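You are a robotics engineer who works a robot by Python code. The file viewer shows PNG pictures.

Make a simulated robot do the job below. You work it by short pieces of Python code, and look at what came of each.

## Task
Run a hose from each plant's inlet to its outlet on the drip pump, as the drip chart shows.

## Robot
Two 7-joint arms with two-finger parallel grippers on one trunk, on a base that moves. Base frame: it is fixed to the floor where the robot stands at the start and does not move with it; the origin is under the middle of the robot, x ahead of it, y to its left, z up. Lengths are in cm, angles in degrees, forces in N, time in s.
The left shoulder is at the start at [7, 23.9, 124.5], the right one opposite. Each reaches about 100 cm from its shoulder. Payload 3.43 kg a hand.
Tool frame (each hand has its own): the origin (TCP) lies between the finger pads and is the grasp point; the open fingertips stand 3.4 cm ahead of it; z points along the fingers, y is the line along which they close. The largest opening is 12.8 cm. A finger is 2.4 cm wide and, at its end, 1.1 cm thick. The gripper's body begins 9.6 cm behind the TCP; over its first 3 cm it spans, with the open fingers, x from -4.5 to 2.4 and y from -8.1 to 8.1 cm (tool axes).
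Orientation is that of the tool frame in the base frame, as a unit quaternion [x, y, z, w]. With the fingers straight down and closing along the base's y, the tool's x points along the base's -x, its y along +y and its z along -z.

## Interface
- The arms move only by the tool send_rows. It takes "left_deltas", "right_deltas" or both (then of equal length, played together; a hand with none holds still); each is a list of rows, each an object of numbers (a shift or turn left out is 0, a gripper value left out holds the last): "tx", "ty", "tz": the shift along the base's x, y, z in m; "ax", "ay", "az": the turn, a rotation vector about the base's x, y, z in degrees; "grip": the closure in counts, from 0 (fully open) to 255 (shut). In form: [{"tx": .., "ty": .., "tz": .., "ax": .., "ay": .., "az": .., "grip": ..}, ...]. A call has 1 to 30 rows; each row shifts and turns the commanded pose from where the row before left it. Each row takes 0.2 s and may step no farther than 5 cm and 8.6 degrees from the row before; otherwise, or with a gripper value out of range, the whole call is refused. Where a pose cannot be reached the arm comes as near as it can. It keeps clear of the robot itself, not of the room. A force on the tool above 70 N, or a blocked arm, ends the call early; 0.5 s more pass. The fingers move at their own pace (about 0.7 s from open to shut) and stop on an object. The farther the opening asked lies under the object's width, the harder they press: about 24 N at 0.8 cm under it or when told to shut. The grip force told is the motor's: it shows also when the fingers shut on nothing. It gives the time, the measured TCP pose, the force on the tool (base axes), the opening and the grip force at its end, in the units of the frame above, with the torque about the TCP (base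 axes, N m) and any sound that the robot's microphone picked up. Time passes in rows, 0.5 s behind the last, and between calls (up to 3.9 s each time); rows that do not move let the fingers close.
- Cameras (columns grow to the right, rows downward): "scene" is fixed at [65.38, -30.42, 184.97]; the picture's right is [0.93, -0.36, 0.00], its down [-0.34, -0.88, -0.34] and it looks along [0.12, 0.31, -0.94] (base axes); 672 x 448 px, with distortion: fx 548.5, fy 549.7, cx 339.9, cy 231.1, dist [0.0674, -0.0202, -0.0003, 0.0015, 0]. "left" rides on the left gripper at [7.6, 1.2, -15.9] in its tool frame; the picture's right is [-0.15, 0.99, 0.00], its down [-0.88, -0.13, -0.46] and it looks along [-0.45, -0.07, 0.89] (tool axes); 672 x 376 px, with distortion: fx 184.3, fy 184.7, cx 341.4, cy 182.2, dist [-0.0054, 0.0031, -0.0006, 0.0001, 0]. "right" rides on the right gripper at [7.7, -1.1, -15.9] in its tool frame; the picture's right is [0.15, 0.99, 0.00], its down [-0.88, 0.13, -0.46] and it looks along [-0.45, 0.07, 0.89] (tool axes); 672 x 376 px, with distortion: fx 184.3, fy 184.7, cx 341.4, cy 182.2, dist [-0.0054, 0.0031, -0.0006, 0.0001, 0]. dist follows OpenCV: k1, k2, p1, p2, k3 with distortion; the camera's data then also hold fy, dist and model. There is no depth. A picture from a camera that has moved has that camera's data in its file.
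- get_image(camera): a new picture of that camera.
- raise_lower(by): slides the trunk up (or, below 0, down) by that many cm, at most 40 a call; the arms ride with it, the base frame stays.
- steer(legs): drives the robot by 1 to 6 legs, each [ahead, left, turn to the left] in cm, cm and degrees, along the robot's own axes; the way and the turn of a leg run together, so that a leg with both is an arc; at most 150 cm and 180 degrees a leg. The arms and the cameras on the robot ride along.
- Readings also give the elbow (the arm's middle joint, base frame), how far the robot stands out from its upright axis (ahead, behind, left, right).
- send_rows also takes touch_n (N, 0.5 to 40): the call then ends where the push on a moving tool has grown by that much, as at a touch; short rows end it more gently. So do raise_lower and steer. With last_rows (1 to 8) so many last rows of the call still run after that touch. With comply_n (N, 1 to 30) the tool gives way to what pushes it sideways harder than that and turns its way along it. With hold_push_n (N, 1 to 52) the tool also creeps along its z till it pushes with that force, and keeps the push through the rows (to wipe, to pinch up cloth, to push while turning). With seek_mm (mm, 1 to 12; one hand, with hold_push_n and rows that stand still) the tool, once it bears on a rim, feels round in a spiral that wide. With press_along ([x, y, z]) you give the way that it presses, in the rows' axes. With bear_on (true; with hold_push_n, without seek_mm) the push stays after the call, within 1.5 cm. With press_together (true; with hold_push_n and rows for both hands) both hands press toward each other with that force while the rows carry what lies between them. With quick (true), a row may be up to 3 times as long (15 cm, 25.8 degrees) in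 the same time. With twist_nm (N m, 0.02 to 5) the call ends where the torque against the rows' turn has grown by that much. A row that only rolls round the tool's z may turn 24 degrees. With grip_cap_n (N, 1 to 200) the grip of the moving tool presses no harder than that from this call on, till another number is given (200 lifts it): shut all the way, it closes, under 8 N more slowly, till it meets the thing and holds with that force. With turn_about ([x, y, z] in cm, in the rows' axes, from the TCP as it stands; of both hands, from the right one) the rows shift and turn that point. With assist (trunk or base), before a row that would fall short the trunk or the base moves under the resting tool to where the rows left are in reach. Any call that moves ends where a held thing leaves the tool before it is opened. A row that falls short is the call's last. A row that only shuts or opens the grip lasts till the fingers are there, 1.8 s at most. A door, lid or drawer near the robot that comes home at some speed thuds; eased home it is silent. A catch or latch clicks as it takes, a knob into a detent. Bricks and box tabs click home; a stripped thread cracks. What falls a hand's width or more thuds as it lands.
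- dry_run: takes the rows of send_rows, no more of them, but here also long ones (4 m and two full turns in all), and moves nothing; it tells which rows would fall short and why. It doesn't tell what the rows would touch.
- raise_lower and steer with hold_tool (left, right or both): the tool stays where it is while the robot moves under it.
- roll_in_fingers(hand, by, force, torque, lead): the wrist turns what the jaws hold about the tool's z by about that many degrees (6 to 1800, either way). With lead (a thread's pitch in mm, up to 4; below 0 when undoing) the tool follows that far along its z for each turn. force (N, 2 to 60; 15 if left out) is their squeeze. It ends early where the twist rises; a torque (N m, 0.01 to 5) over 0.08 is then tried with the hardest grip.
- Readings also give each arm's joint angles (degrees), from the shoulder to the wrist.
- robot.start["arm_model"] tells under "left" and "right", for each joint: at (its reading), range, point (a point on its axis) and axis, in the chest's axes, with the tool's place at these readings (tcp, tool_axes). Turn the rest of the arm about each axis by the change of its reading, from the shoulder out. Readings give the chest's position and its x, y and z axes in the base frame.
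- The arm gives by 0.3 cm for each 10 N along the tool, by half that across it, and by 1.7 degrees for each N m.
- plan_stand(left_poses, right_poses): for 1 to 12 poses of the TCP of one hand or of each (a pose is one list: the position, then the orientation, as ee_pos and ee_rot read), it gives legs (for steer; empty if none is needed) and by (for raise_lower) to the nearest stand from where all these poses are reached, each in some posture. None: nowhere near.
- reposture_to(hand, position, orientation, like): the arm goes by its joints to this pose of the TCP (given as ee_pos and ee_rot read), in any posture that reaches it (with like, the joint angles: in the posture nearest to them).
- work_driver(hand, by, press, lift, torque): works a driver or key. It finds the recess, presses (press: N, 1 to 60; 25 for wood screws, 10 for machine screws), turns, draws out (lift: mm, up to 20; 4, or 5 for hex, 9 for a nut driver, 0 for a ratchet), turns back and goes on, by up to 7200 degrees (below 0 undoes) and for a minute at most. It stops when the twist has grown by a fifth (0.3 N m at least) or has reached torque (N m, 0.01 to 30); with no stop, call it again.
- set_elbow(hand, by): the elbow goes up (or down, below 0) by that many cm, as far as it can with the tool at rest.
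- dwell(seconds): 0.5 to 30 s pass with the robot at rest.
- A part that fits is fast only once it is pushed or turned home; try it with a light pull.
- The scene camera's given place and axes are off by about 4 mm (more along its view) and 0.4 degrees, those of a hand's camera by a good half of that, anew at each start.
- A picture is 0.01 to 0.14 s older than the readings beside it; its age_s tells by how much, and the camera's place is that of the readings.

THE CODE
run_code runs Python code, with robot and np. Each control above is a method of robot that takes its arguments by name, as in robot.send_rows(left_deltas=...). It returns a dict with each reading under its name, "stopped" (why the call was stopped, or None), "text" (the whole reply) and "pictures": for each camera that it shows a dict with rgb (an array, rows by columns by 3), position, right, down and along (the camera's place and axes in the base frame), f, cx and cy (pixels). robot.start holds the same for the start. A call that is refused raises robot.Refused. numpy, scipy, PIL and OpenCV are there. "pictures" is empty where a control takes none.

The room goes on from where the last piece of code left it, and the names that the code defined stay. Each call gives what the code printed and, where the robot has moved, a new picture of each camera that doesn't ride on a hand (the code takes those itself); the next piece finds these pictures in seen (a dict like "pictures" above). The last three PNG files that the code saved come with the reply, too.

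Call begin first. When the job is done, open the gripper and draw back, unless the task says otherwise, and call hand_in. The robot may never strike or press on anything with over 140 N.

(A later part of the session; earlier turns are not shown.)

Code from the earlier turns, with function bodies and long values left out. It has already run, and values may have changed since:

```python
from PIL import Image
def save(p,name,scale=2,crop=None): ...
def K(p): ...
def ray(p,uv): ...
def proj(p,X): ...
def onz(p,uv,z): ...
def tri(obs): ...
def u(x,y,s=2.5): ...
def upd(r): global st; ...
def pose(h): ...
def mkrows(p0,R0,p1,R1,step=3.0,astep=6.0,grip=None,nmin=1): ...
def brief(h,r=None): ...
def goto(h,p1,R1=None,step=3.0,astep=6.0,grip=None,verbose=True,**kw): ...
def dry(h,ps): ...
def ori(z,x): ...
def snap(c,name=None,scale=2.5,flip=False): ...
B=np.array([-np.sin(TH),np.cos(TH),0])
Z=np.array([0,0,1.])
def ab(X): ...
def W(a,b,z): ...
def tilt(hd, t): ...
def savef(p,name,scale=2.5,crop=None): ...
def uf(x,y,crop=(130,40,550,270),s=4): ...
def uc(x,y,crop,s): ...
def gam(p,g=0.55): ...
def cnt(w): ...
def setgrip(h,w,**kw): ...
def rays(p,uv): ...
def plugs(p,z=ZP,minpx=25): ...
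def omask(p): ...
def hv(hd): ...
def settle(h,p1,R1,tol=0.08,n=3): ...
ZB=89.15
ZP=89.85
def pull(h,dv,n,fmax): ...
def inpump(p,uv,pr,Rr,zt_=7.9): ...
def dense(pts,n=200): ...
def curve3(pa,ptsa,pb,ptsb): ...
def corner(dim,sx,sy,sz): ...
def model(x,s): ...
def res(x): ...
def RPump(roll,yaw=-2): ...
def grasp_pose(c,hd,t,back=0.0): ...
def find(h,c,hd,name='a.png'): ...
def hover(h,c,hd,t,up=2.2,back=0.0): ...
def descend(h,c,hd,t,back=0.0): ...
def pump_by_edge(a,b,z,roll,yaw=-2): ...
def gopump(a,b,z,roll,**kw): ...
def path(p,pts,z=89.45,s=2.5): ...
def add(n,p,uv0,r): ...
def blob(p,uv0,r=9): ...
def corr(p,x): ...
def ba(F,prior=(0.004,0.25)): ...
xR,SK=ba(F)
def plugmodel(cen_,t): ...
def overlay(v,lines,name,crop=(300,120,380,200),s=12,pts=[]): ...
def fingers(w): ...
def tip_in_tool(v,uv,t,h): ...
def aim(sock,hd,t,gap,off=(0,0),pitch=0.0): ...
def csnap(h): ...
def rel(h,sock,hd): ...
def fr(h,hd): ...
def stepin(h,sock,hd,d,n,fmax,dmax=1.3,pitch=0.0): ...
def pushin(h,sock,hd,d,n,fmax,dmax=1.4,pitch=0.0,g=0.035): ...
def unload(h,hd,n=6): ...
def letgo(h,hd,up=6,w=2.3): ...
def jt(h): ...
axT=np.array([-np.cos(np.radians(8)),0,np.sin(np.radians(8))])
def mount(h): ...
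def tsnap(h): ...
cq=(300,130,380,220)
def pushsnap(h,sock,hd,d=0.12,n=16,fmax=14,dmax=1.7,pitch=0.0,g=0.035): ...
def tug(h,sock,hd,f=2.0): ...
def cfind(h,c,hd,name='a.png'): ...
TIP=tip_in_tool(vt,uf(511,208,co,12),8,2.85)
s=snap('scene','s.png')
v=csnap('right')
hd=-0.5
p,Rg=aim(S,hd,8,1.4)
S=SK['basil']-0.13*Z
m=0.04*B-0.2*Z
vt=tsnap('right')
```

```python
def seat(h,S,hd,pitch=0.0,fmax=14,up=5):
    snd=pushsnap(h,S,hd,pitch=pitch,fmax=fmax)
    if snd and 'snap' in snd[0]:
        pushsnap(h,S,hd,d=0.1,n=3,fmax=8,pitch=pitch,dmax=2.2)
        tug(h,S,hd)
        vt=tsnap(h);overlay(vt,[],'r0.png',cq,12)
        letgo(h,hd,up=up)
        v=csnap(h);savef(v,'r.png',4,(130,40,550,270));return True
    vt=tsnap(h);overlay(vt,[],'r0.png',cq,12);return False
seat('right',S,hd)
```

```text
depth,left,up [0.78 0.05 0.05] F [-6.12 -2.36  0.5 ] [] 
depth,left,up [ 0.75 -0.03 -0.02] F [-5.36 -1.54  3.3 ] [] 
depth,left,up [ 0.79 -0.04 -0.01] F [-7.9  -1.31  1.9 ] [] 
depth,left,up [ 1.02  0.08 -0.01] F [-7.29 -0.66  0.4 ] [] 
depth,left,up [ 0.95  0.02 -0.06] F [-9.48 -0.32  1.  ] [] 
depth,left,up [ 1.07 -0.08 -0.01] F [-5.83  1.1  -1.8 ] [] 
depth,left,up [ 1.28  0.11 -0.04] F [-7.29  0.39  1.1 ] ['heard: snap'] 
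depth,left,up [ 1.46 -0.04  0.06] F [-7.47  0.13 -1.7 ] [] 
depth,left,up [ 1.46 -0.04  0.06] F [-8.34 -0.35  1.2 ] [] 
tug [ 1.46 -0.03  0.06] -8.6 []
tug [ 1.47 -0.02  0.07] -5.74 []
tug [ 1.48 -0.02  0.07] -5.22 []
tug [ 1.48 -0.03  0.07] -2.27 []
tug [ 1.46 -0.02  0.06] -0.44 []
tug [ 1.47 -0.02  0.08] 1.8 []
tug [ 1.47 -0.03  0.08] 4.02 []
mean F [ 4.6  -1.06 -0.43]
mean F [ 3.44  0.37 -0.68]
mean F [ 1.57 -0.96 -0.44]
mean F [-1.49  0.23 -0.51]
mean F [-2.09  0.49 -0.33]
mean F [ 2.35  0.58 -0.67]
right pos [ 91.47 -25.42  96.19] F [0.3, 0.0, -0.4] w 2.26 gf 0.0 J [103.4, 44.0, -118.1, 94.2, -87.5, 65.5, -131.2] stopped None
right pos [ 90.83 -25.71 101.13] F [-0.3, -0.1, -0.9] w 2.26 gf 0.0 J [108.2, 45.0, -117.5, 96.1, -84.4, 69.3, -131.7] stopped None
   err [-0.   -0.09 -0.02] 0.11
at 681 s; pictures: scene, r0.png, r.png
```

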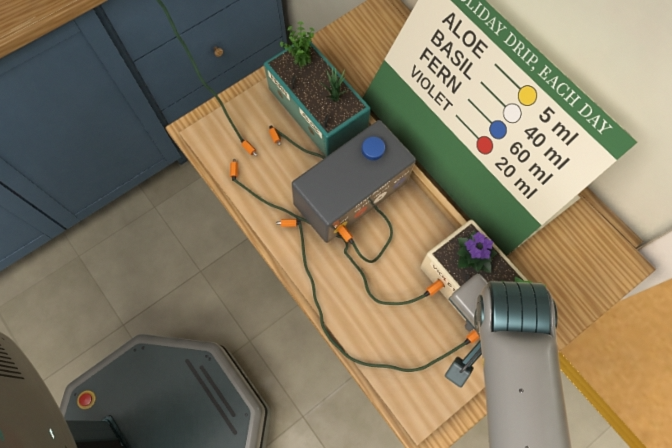

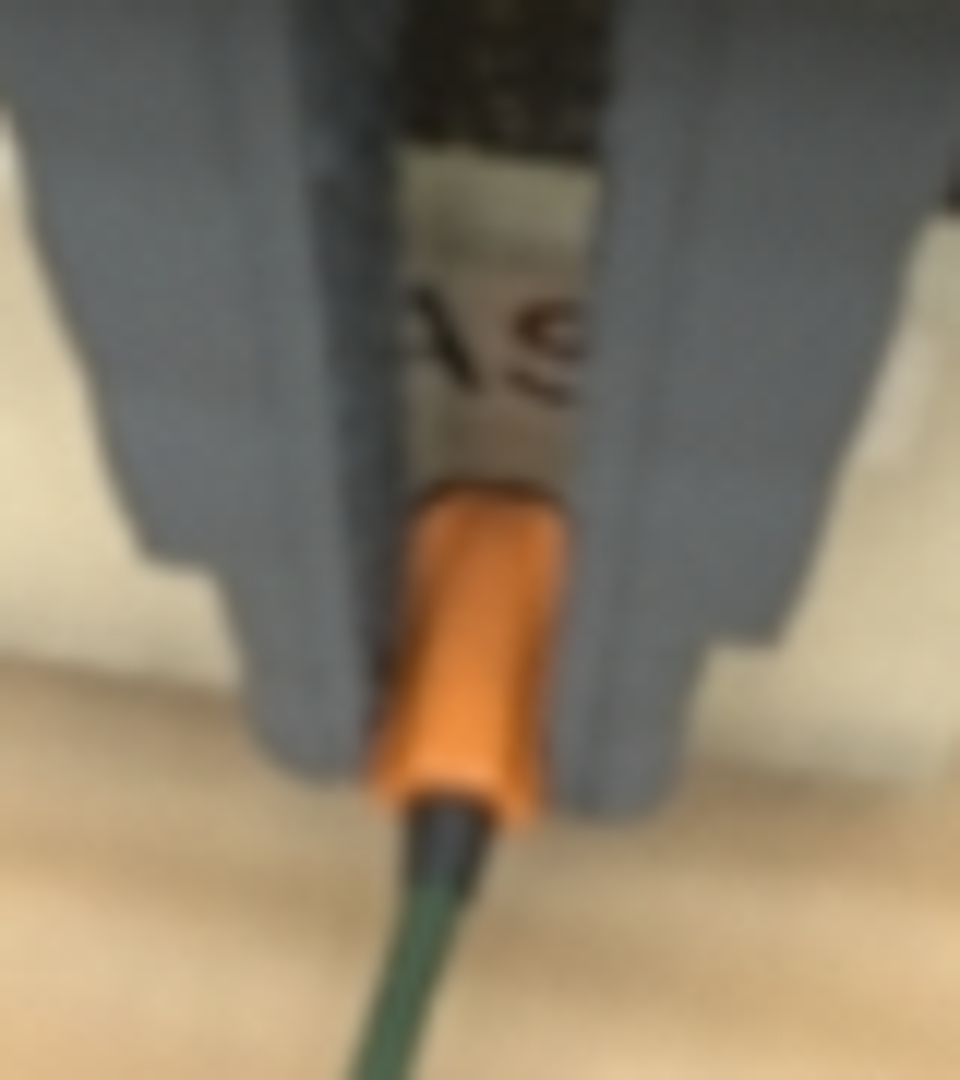

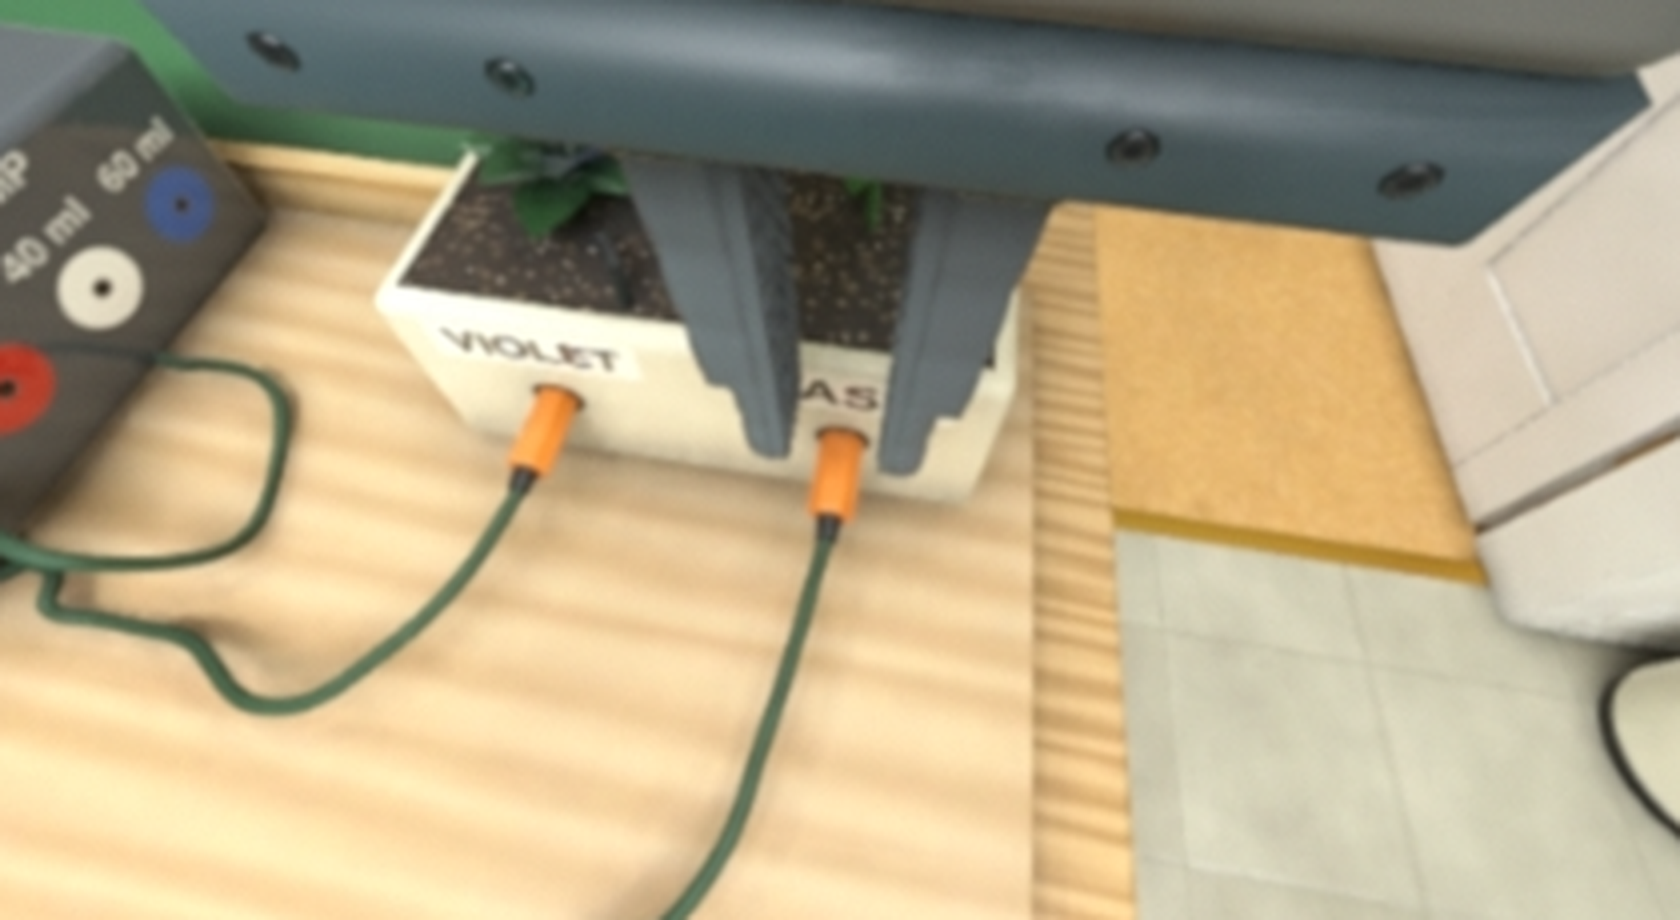

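```python
r=dry('right',[(W(73,-46,108),tilt(-60,8)),(W(73,-40,108),tilt(-160,8)),(W(74,-34,104),tilt(-268,8)),(W(85,-31,104),tilt(-268,8))])
if 'every row' in r['text']:
    goto('right',W(75,-50,106),tilt(0,8),step=2,verbose=False)
    goto('right',W(73,-42,108),tilt(-130,8),step=2,astep=7,verbose=False)
    goto('right',W(73,-34,103),tilt(-268,8),step=2,astep=7)
    V1=csnap('right');savef(V1,'r1.png',4,(130,40,550,270))
    goto('right',W(87,-31,104),tilt(-268,8),step=1.5,astep=7,touch_n=5)
    V2=csnap('right');savef(V2,'r2.png',4,(130,40,550,270))
```

```text
every row is in reach
right pos [ 79.84 -11.14 102.84] F [0.1, 0.4, -0.5] w 2.26 gf 0.1 J [117.5, 28.4, -128.4, 102.8, -64.9, 56.2, 146.4] stopped None
   err [ 0.09  0.03 -0.16] 0.53
right pos [ 92.14  -4.25 103.96] F [0.1, -0.4, 0.4] w 2.26 gf 0.1 J [107.5, 16.8, -121.5, 67.4, -56.6, 68.6, 127.3] stopped None
   err [-0.12 -0.04 -0.04] 0.31
at 698 s; pictures: scene, r1.png, r2.png
```

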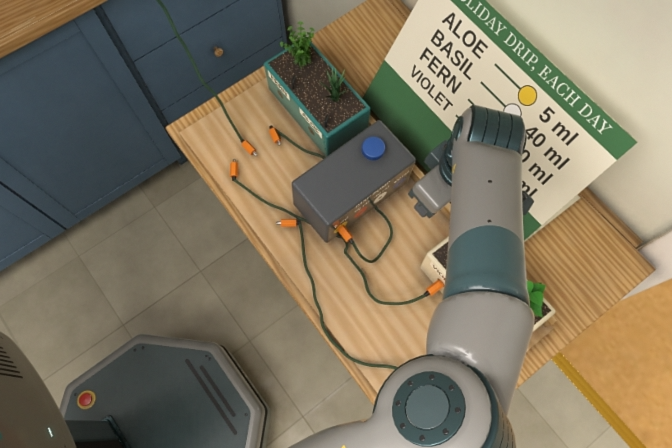

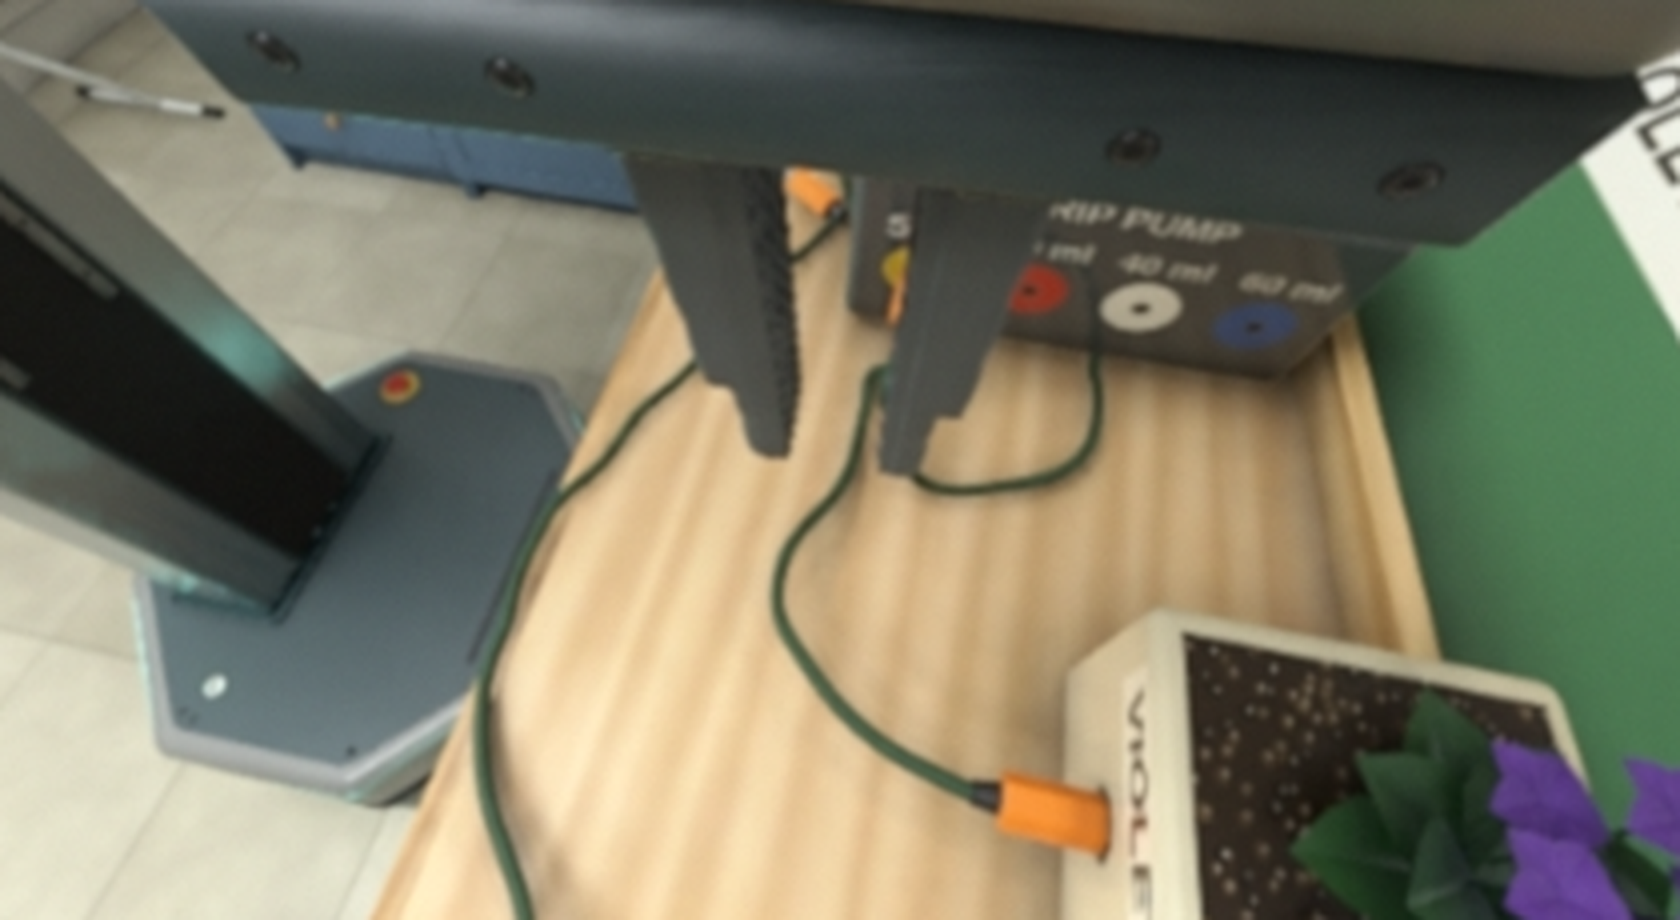

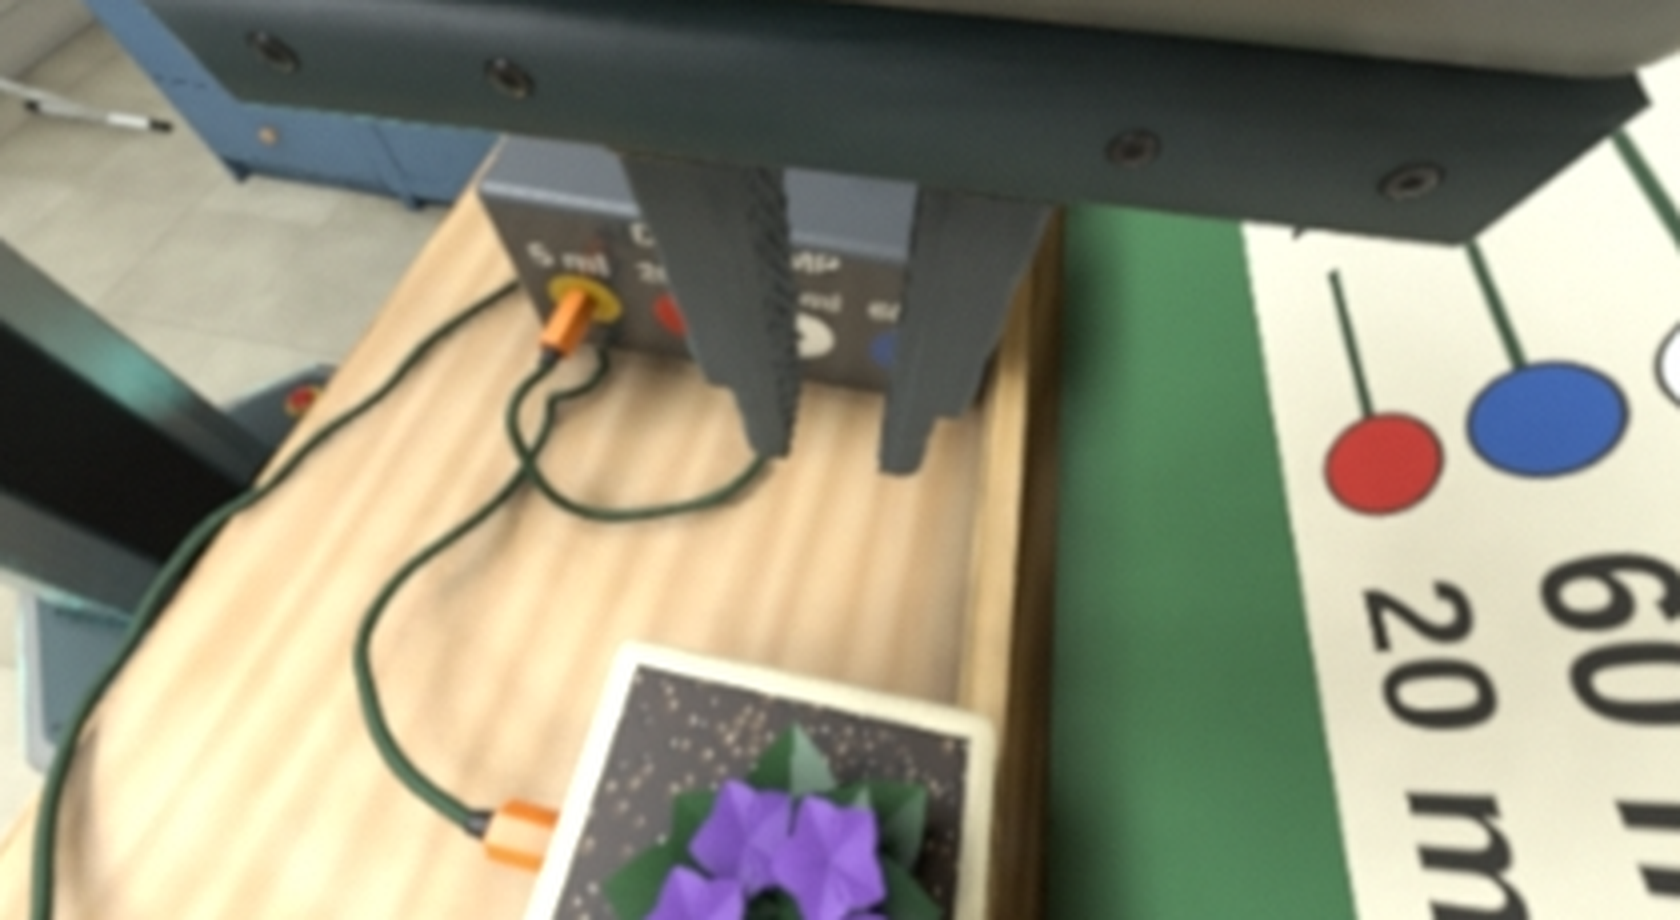

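```python
goto('right',W(85,-30,105),tilt(-268,8),step=1.5,verbose=False);setgrip('right',12.5)
V2=csnap('right');savef(V2,'r2.png',4,(130,40,550,270))
goto('right',W(81,-27,105),tilt(-268,0),step=1.5,verbose=False)
goto('right',W(80,-32,105),tilt(-268,28),step=1.5,astep=5,verbose=False)
V3=csnap('right');savef(V3,'r3.png',4,(130,40,550,270))
goto('right',W(72,-29,103.5),tilt(-285,8),step=1.5,astep=5)
V4=csnap('right');savef(V4,'r4.png',4,(130,40,550,270))
```

```text
right pos [ 90.05  -3.9  105.07] F [0.4, -0.7, 0.2] w 12.56 gf 0.1 J [109.7, 17.5, -121.7, 72.3, -56.9, 67.6, 131.3] stopped None
right pos [ 77.32  -6.68 103.59] F [0.0, 0.0, 0.0] w 12.56 gf 0.2 J [120.7, 21.9, -130.6, 104.8, -63.5, 50.5, 168.7] stopped None
   err [-0.01  0.    0.09] 0.51
at 706 s; pictures: scene, r2.png, r3.png, r4.png
```

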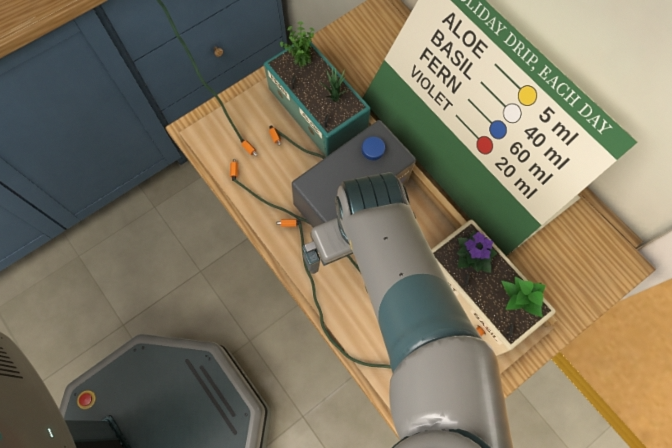

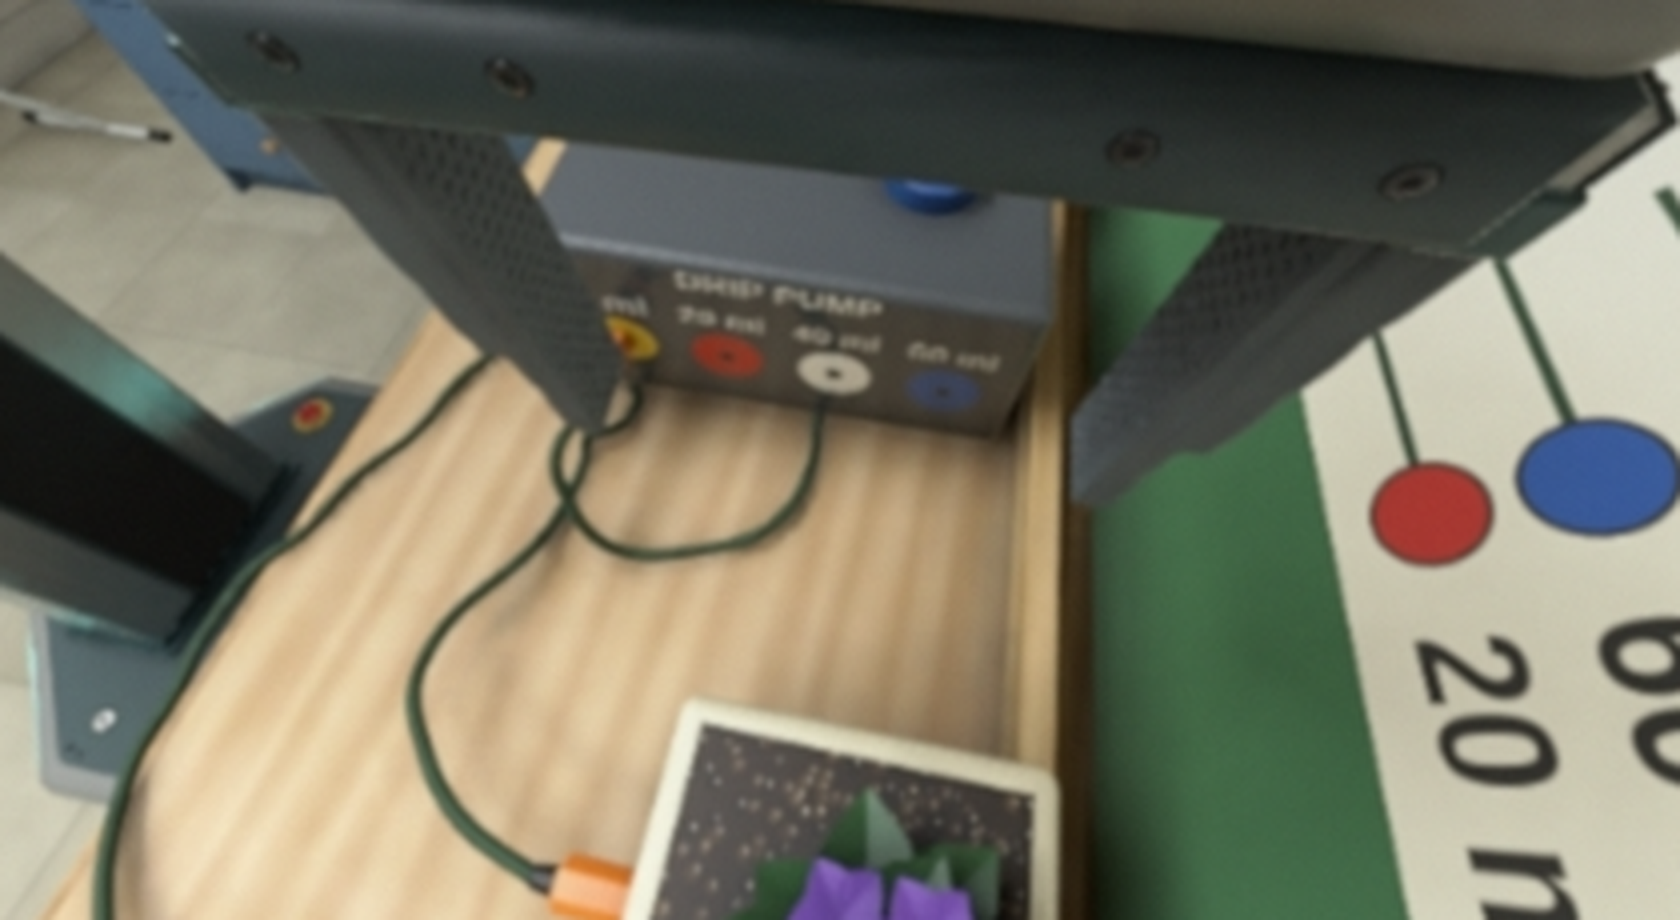

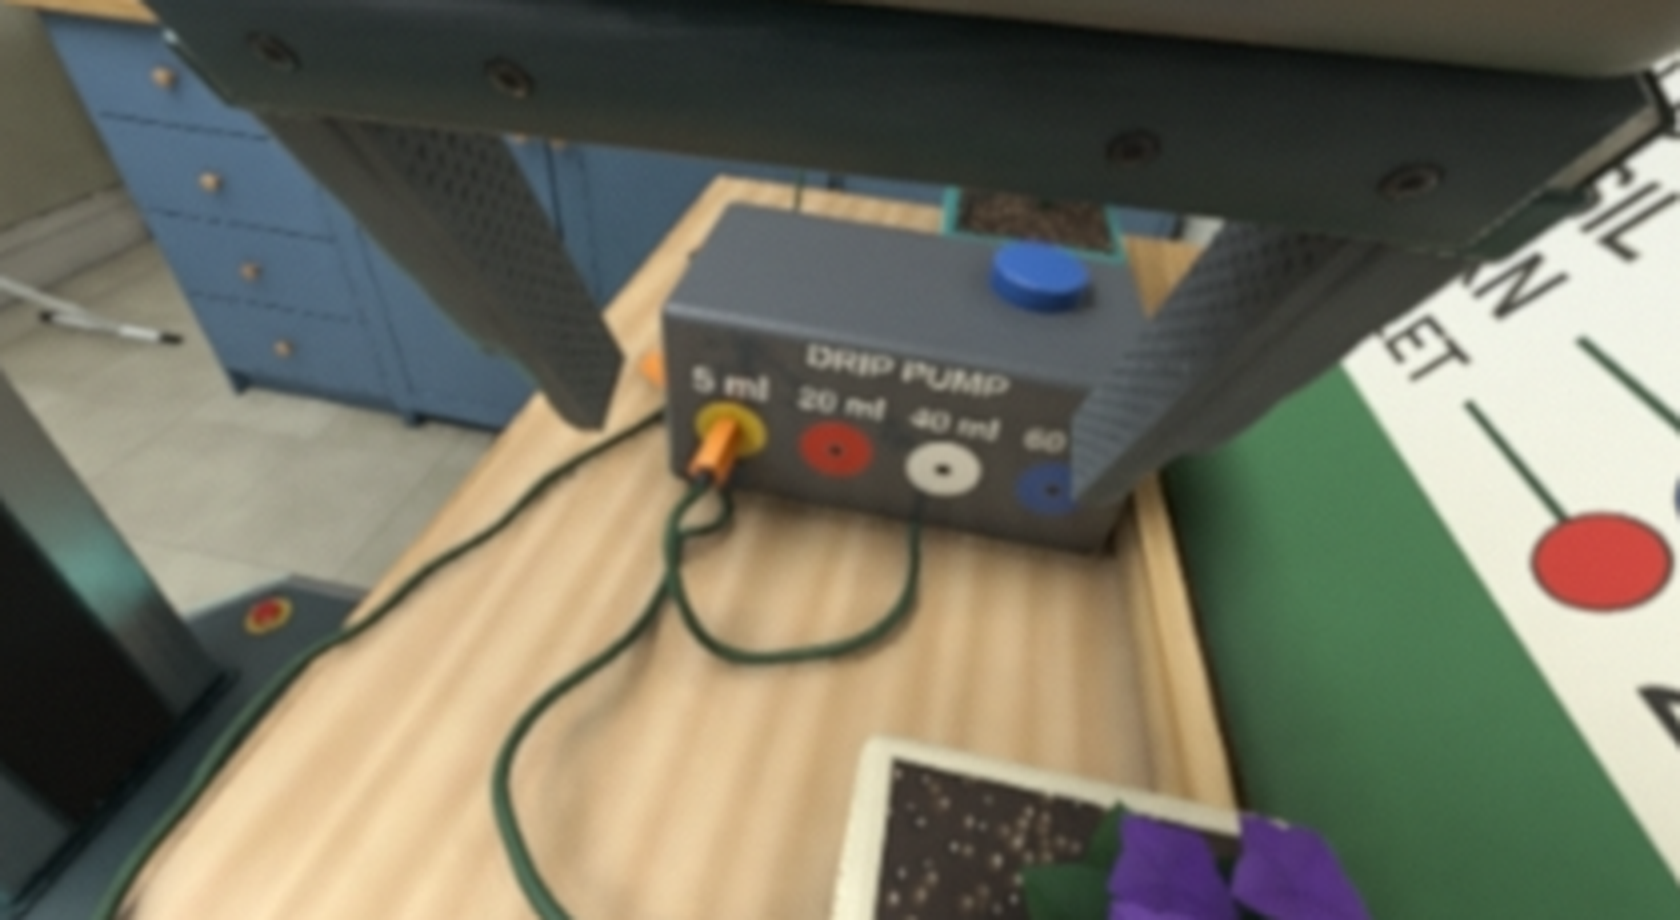

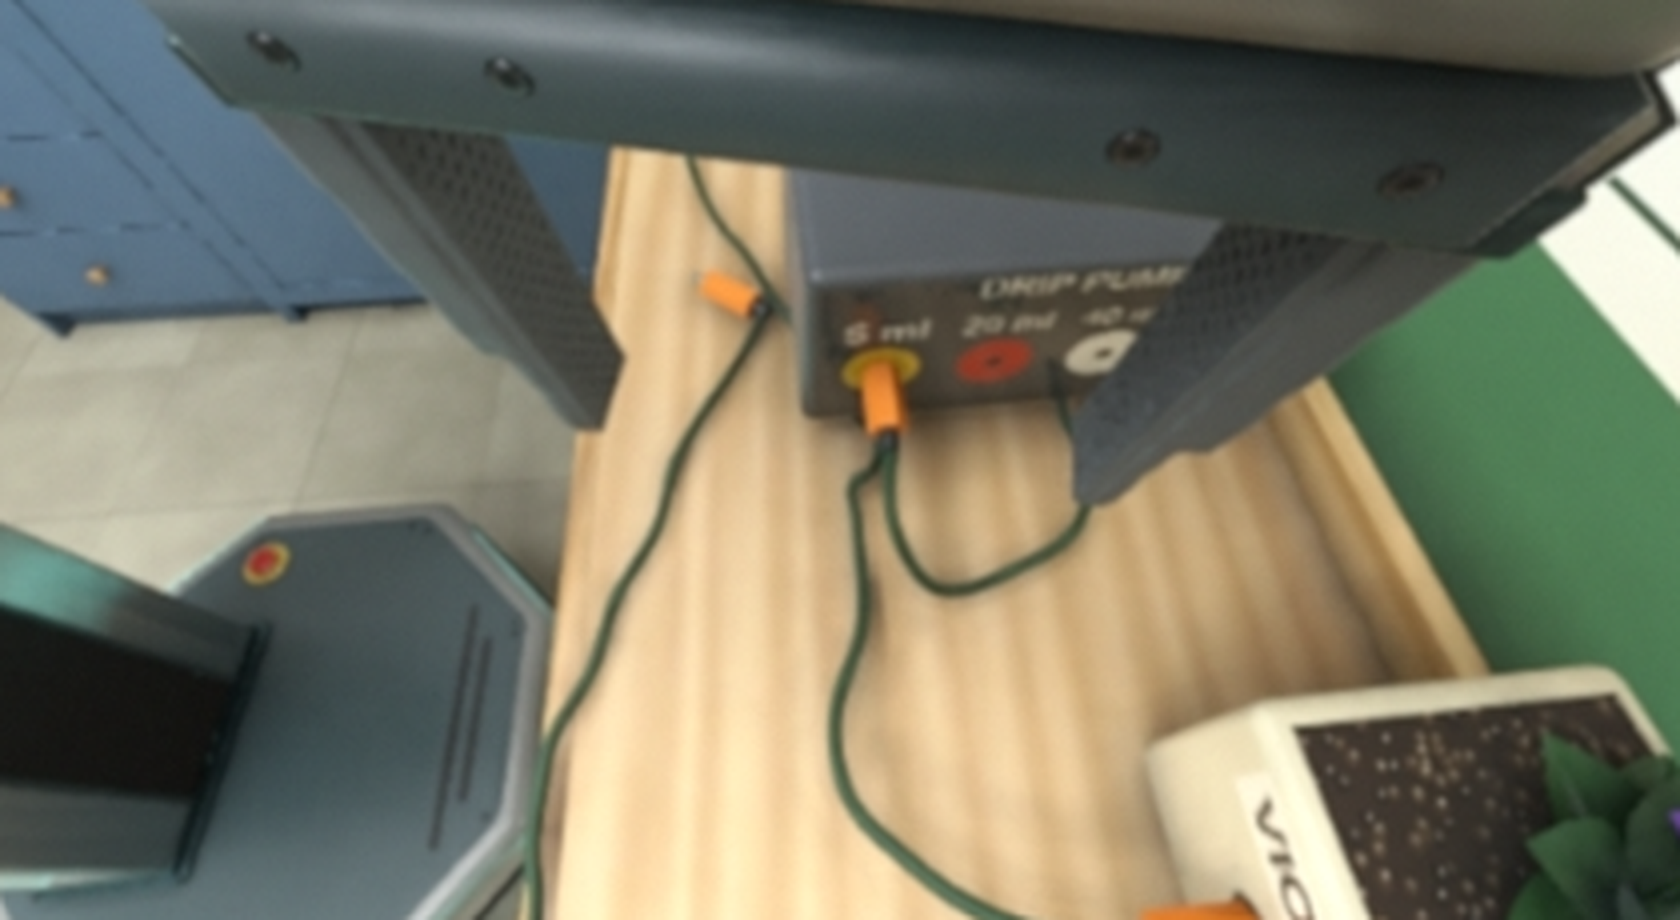

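```python
obs={'red':[(V1,(1029,290)),(V2,(727,356)),(V3,(835,450)),(V4,(993,361))],
'white':[(V1,(1140,308)),(V2,(833,374)),(V3,(942,469)),(V4,(1103,354))],
'blue':[(V1,(1254,327)),(V2,(942,392)),(V3,(1053,490))]}
def tri2(ob):
    M=np.zeros((3,3));y=np.zeros(3);R_=[]
    for v_,uv in ob:
        o,d=ray(v_,uv);d=d/np.linalg.norm(d);P=np.eye(3)-np.outer(d,d);M+=P;y+=P@o;R_.append((P,o))
    X=np.linalg.solve(M,y);return X,[round(float(np.linalg.norm(P@(X-o))),2) for P,o in R_]
for k,ob in obs.items():
    X,e=tri2([(v_,uf(*q)) for v_,q in ob]);SK[k]=X;print(k,ab(X),e)
d=ab(SK['blue'])-ab(SK['red']);print(d,np.linalg.norm(d),np.degrees(np.arctan2(d[1],d[0])))
for nm,ob in {'top front right':[(V3,(668,312)),(V4,(810,280))],'bottom front right':[(V1,(858,318)),(V3,(675,477)),(V4,(808,414))],'top rear right':[(V2,(1045,322))],'bottom rear right':[(V1,(1275,378)),(V2,(997,436)),(V3,(1098,551))]}.items():
    if len(ob)>1: X,e=tri2([(v_,uf(*q)) for v_,q in ob]);print(nm,ab(X),e)
for q in [(694,277),(730,293),(764,310)]: print('L1',ab(onz(V4,uf(*q),ZP)))
for q in [(730,370),(680,450),(660,520),(615,600),(590,675),(550,745),(533,850)]: print('h1',ab(onz(V4,uf(*q),ZB+.3)))
for q in [(692,160),(712,215),(750,262),(785,320)]: print('h2',ab(onz(V4,uf(*q),ZB+.3)))
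```

```text
red [ 79.1  -22.46  93.63] [0.19, 0.12, 0.05, 0.13]
white [ 83.7  -22.49  93.58] [0.17, 0.11, 0.02, 0.14]
blue [ 88.34 -22.56  93.63] [0.08, 0.13, 0.09]
[ 9.24 -0.11 -0.  ] 9.235961391930557 -0.6604236311263644
top front right [ 71.71 -21.99  98.95] [0.08, 0.08]
bottom front right [ 71.76 -22.13  89.74] [0.49, 0.19, 0.31]
bottom rear right [ 91.37 -21.77  89.52] [0.08, 0.08, 0.01]
L1 [ 66.52 -13.6   89.85]
L1 [ 68.28 -14.81  89.85]
L1 [ 69.89 -16.03  89.85]
h1 [ 68.12 -19.09  89.45]
h1 [ 65.85 -23.01  89.45]
h1 [ 65.06 -26.12  89.45]
h1 [ 63.44 -29.17  89.45]
h1 [ 62.69 -31.78  89.45]
h1 [ 61.51 -33.9   89.45]
h1 [ 61.29 -36.88  89.45]
h2 [66.37 -4.35 89.45]
h2 [67.45 -8.92 89.45]
h2 [ 69.34 -12.51  89.45]
h2 [ 70.87 -16.44  89.45]
at 706 s; pictures: none, as the robot has not moved
```

```python
setgrip('right',2.2)
hover('right',(68.28,-14.8),-215.5,0,up=9.0,back=-1.0)
goto('right',pose('right')[0]-6.3*Z,tilt(-215.5,0),step=0.6,touch_n=3)
c,hd=cfind('right',(68.28,-14.8),-215.5)
```

```text
right pos [ 77.36  -6.7  103.6 ] F [0.2, -0.6, 0.4] w 2.18 gf 0.1 J [120.7, 21.9, -130.5, 104.6, -63.4, 50.7, 168.5] stopped None
settled [ 67.27 -13.88 101.61] err [-0.29  0.26 -0.02] 0.68
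right pos [ 68.04   6.66 101.35] F [-3.2, -1.9, -1.5] w 2.08 gf 0.1 J [112.0, 3.3, -117.4, 97.1, -68.6, 63.1, 117.5] stopped stopped in row 2 (right hand): the force on the tool changed by as much as was asked; the commanded pose now lies on the row's line, as far along as the tool got
   err [-0.35  0.27  6.04] 0.84
plug [ 67.09 -13.57] ang 177.2 L 4.78 W 2.33 n 412 [338.88 140.99]
plug [71.6   2.24] ang 95.3 L 3.28 W 1.34 n 173 [235.72 160.39]
plug [66.05  1.25] ang 166.5 L 2.77 W 1.44 n 125 [262.68 185.86]
-> [ 67.09 -13.57] -182.8
at 714 s; pictures: scene, a.png
```

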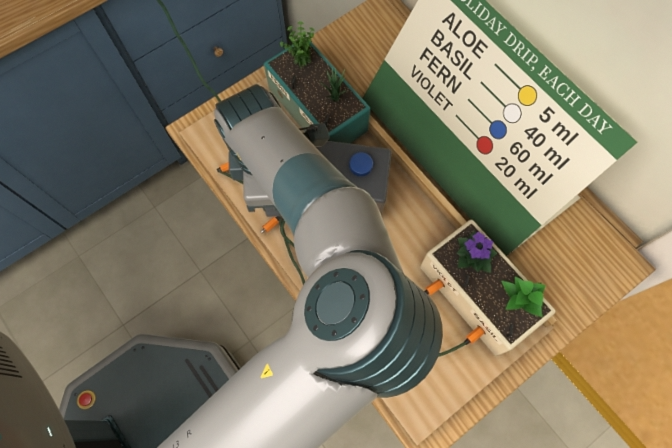

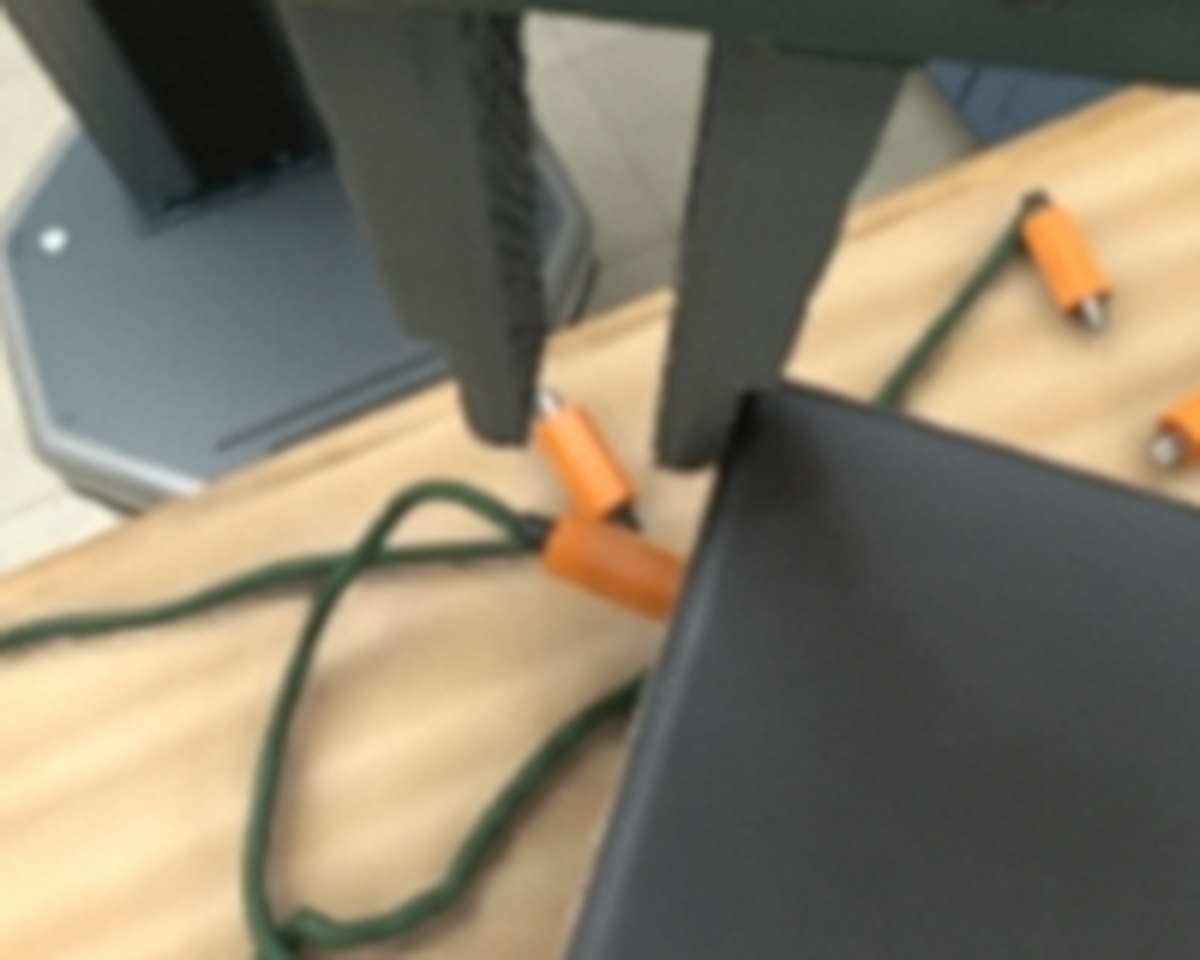

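```python
p,Rr=pose('right')
goto('right',p+np.array([-0.5,-0.5,0]),Rr,step=0.3,verbose=False)
goto('right',p+np.array([-0.6,-0.6,6]),Rr,step=0.6,touch_n=4)
v=csnap('right');savef(v,'r.png')
goto('right',W(66,-50,115),tilt(-215.5,0),step=2)
s=snap('scene','s.png');Image.fromarray(s['rgb']).crop((200,100,480,340)).resize((1400,1200),Image.LANCZOS).save('s2.png')
```

```text
right pos [ 67.49   6.   107.16] F [1.3, -0.3, 0.4] w 2.18 gf 0.0 J [116.6, 5.3, -113.7, 98.4, -64.3, 67.2, 116.5] stopped None
   err [ 0.05 -0.06 -0.19] 0.34
right pos [ 77.66 -28.76 114.93] F [0.2, -0.3, -0.2] w 2.18 gf 0.0 J [130.0, 50.6, -121.5, 113.4, -67.6, 81.8, 89.6] stopped None
   err [-0.07 -0.24 -0.07] 0.34
at 722 s; pictures: scene, r.png, s.png, s2.png
```

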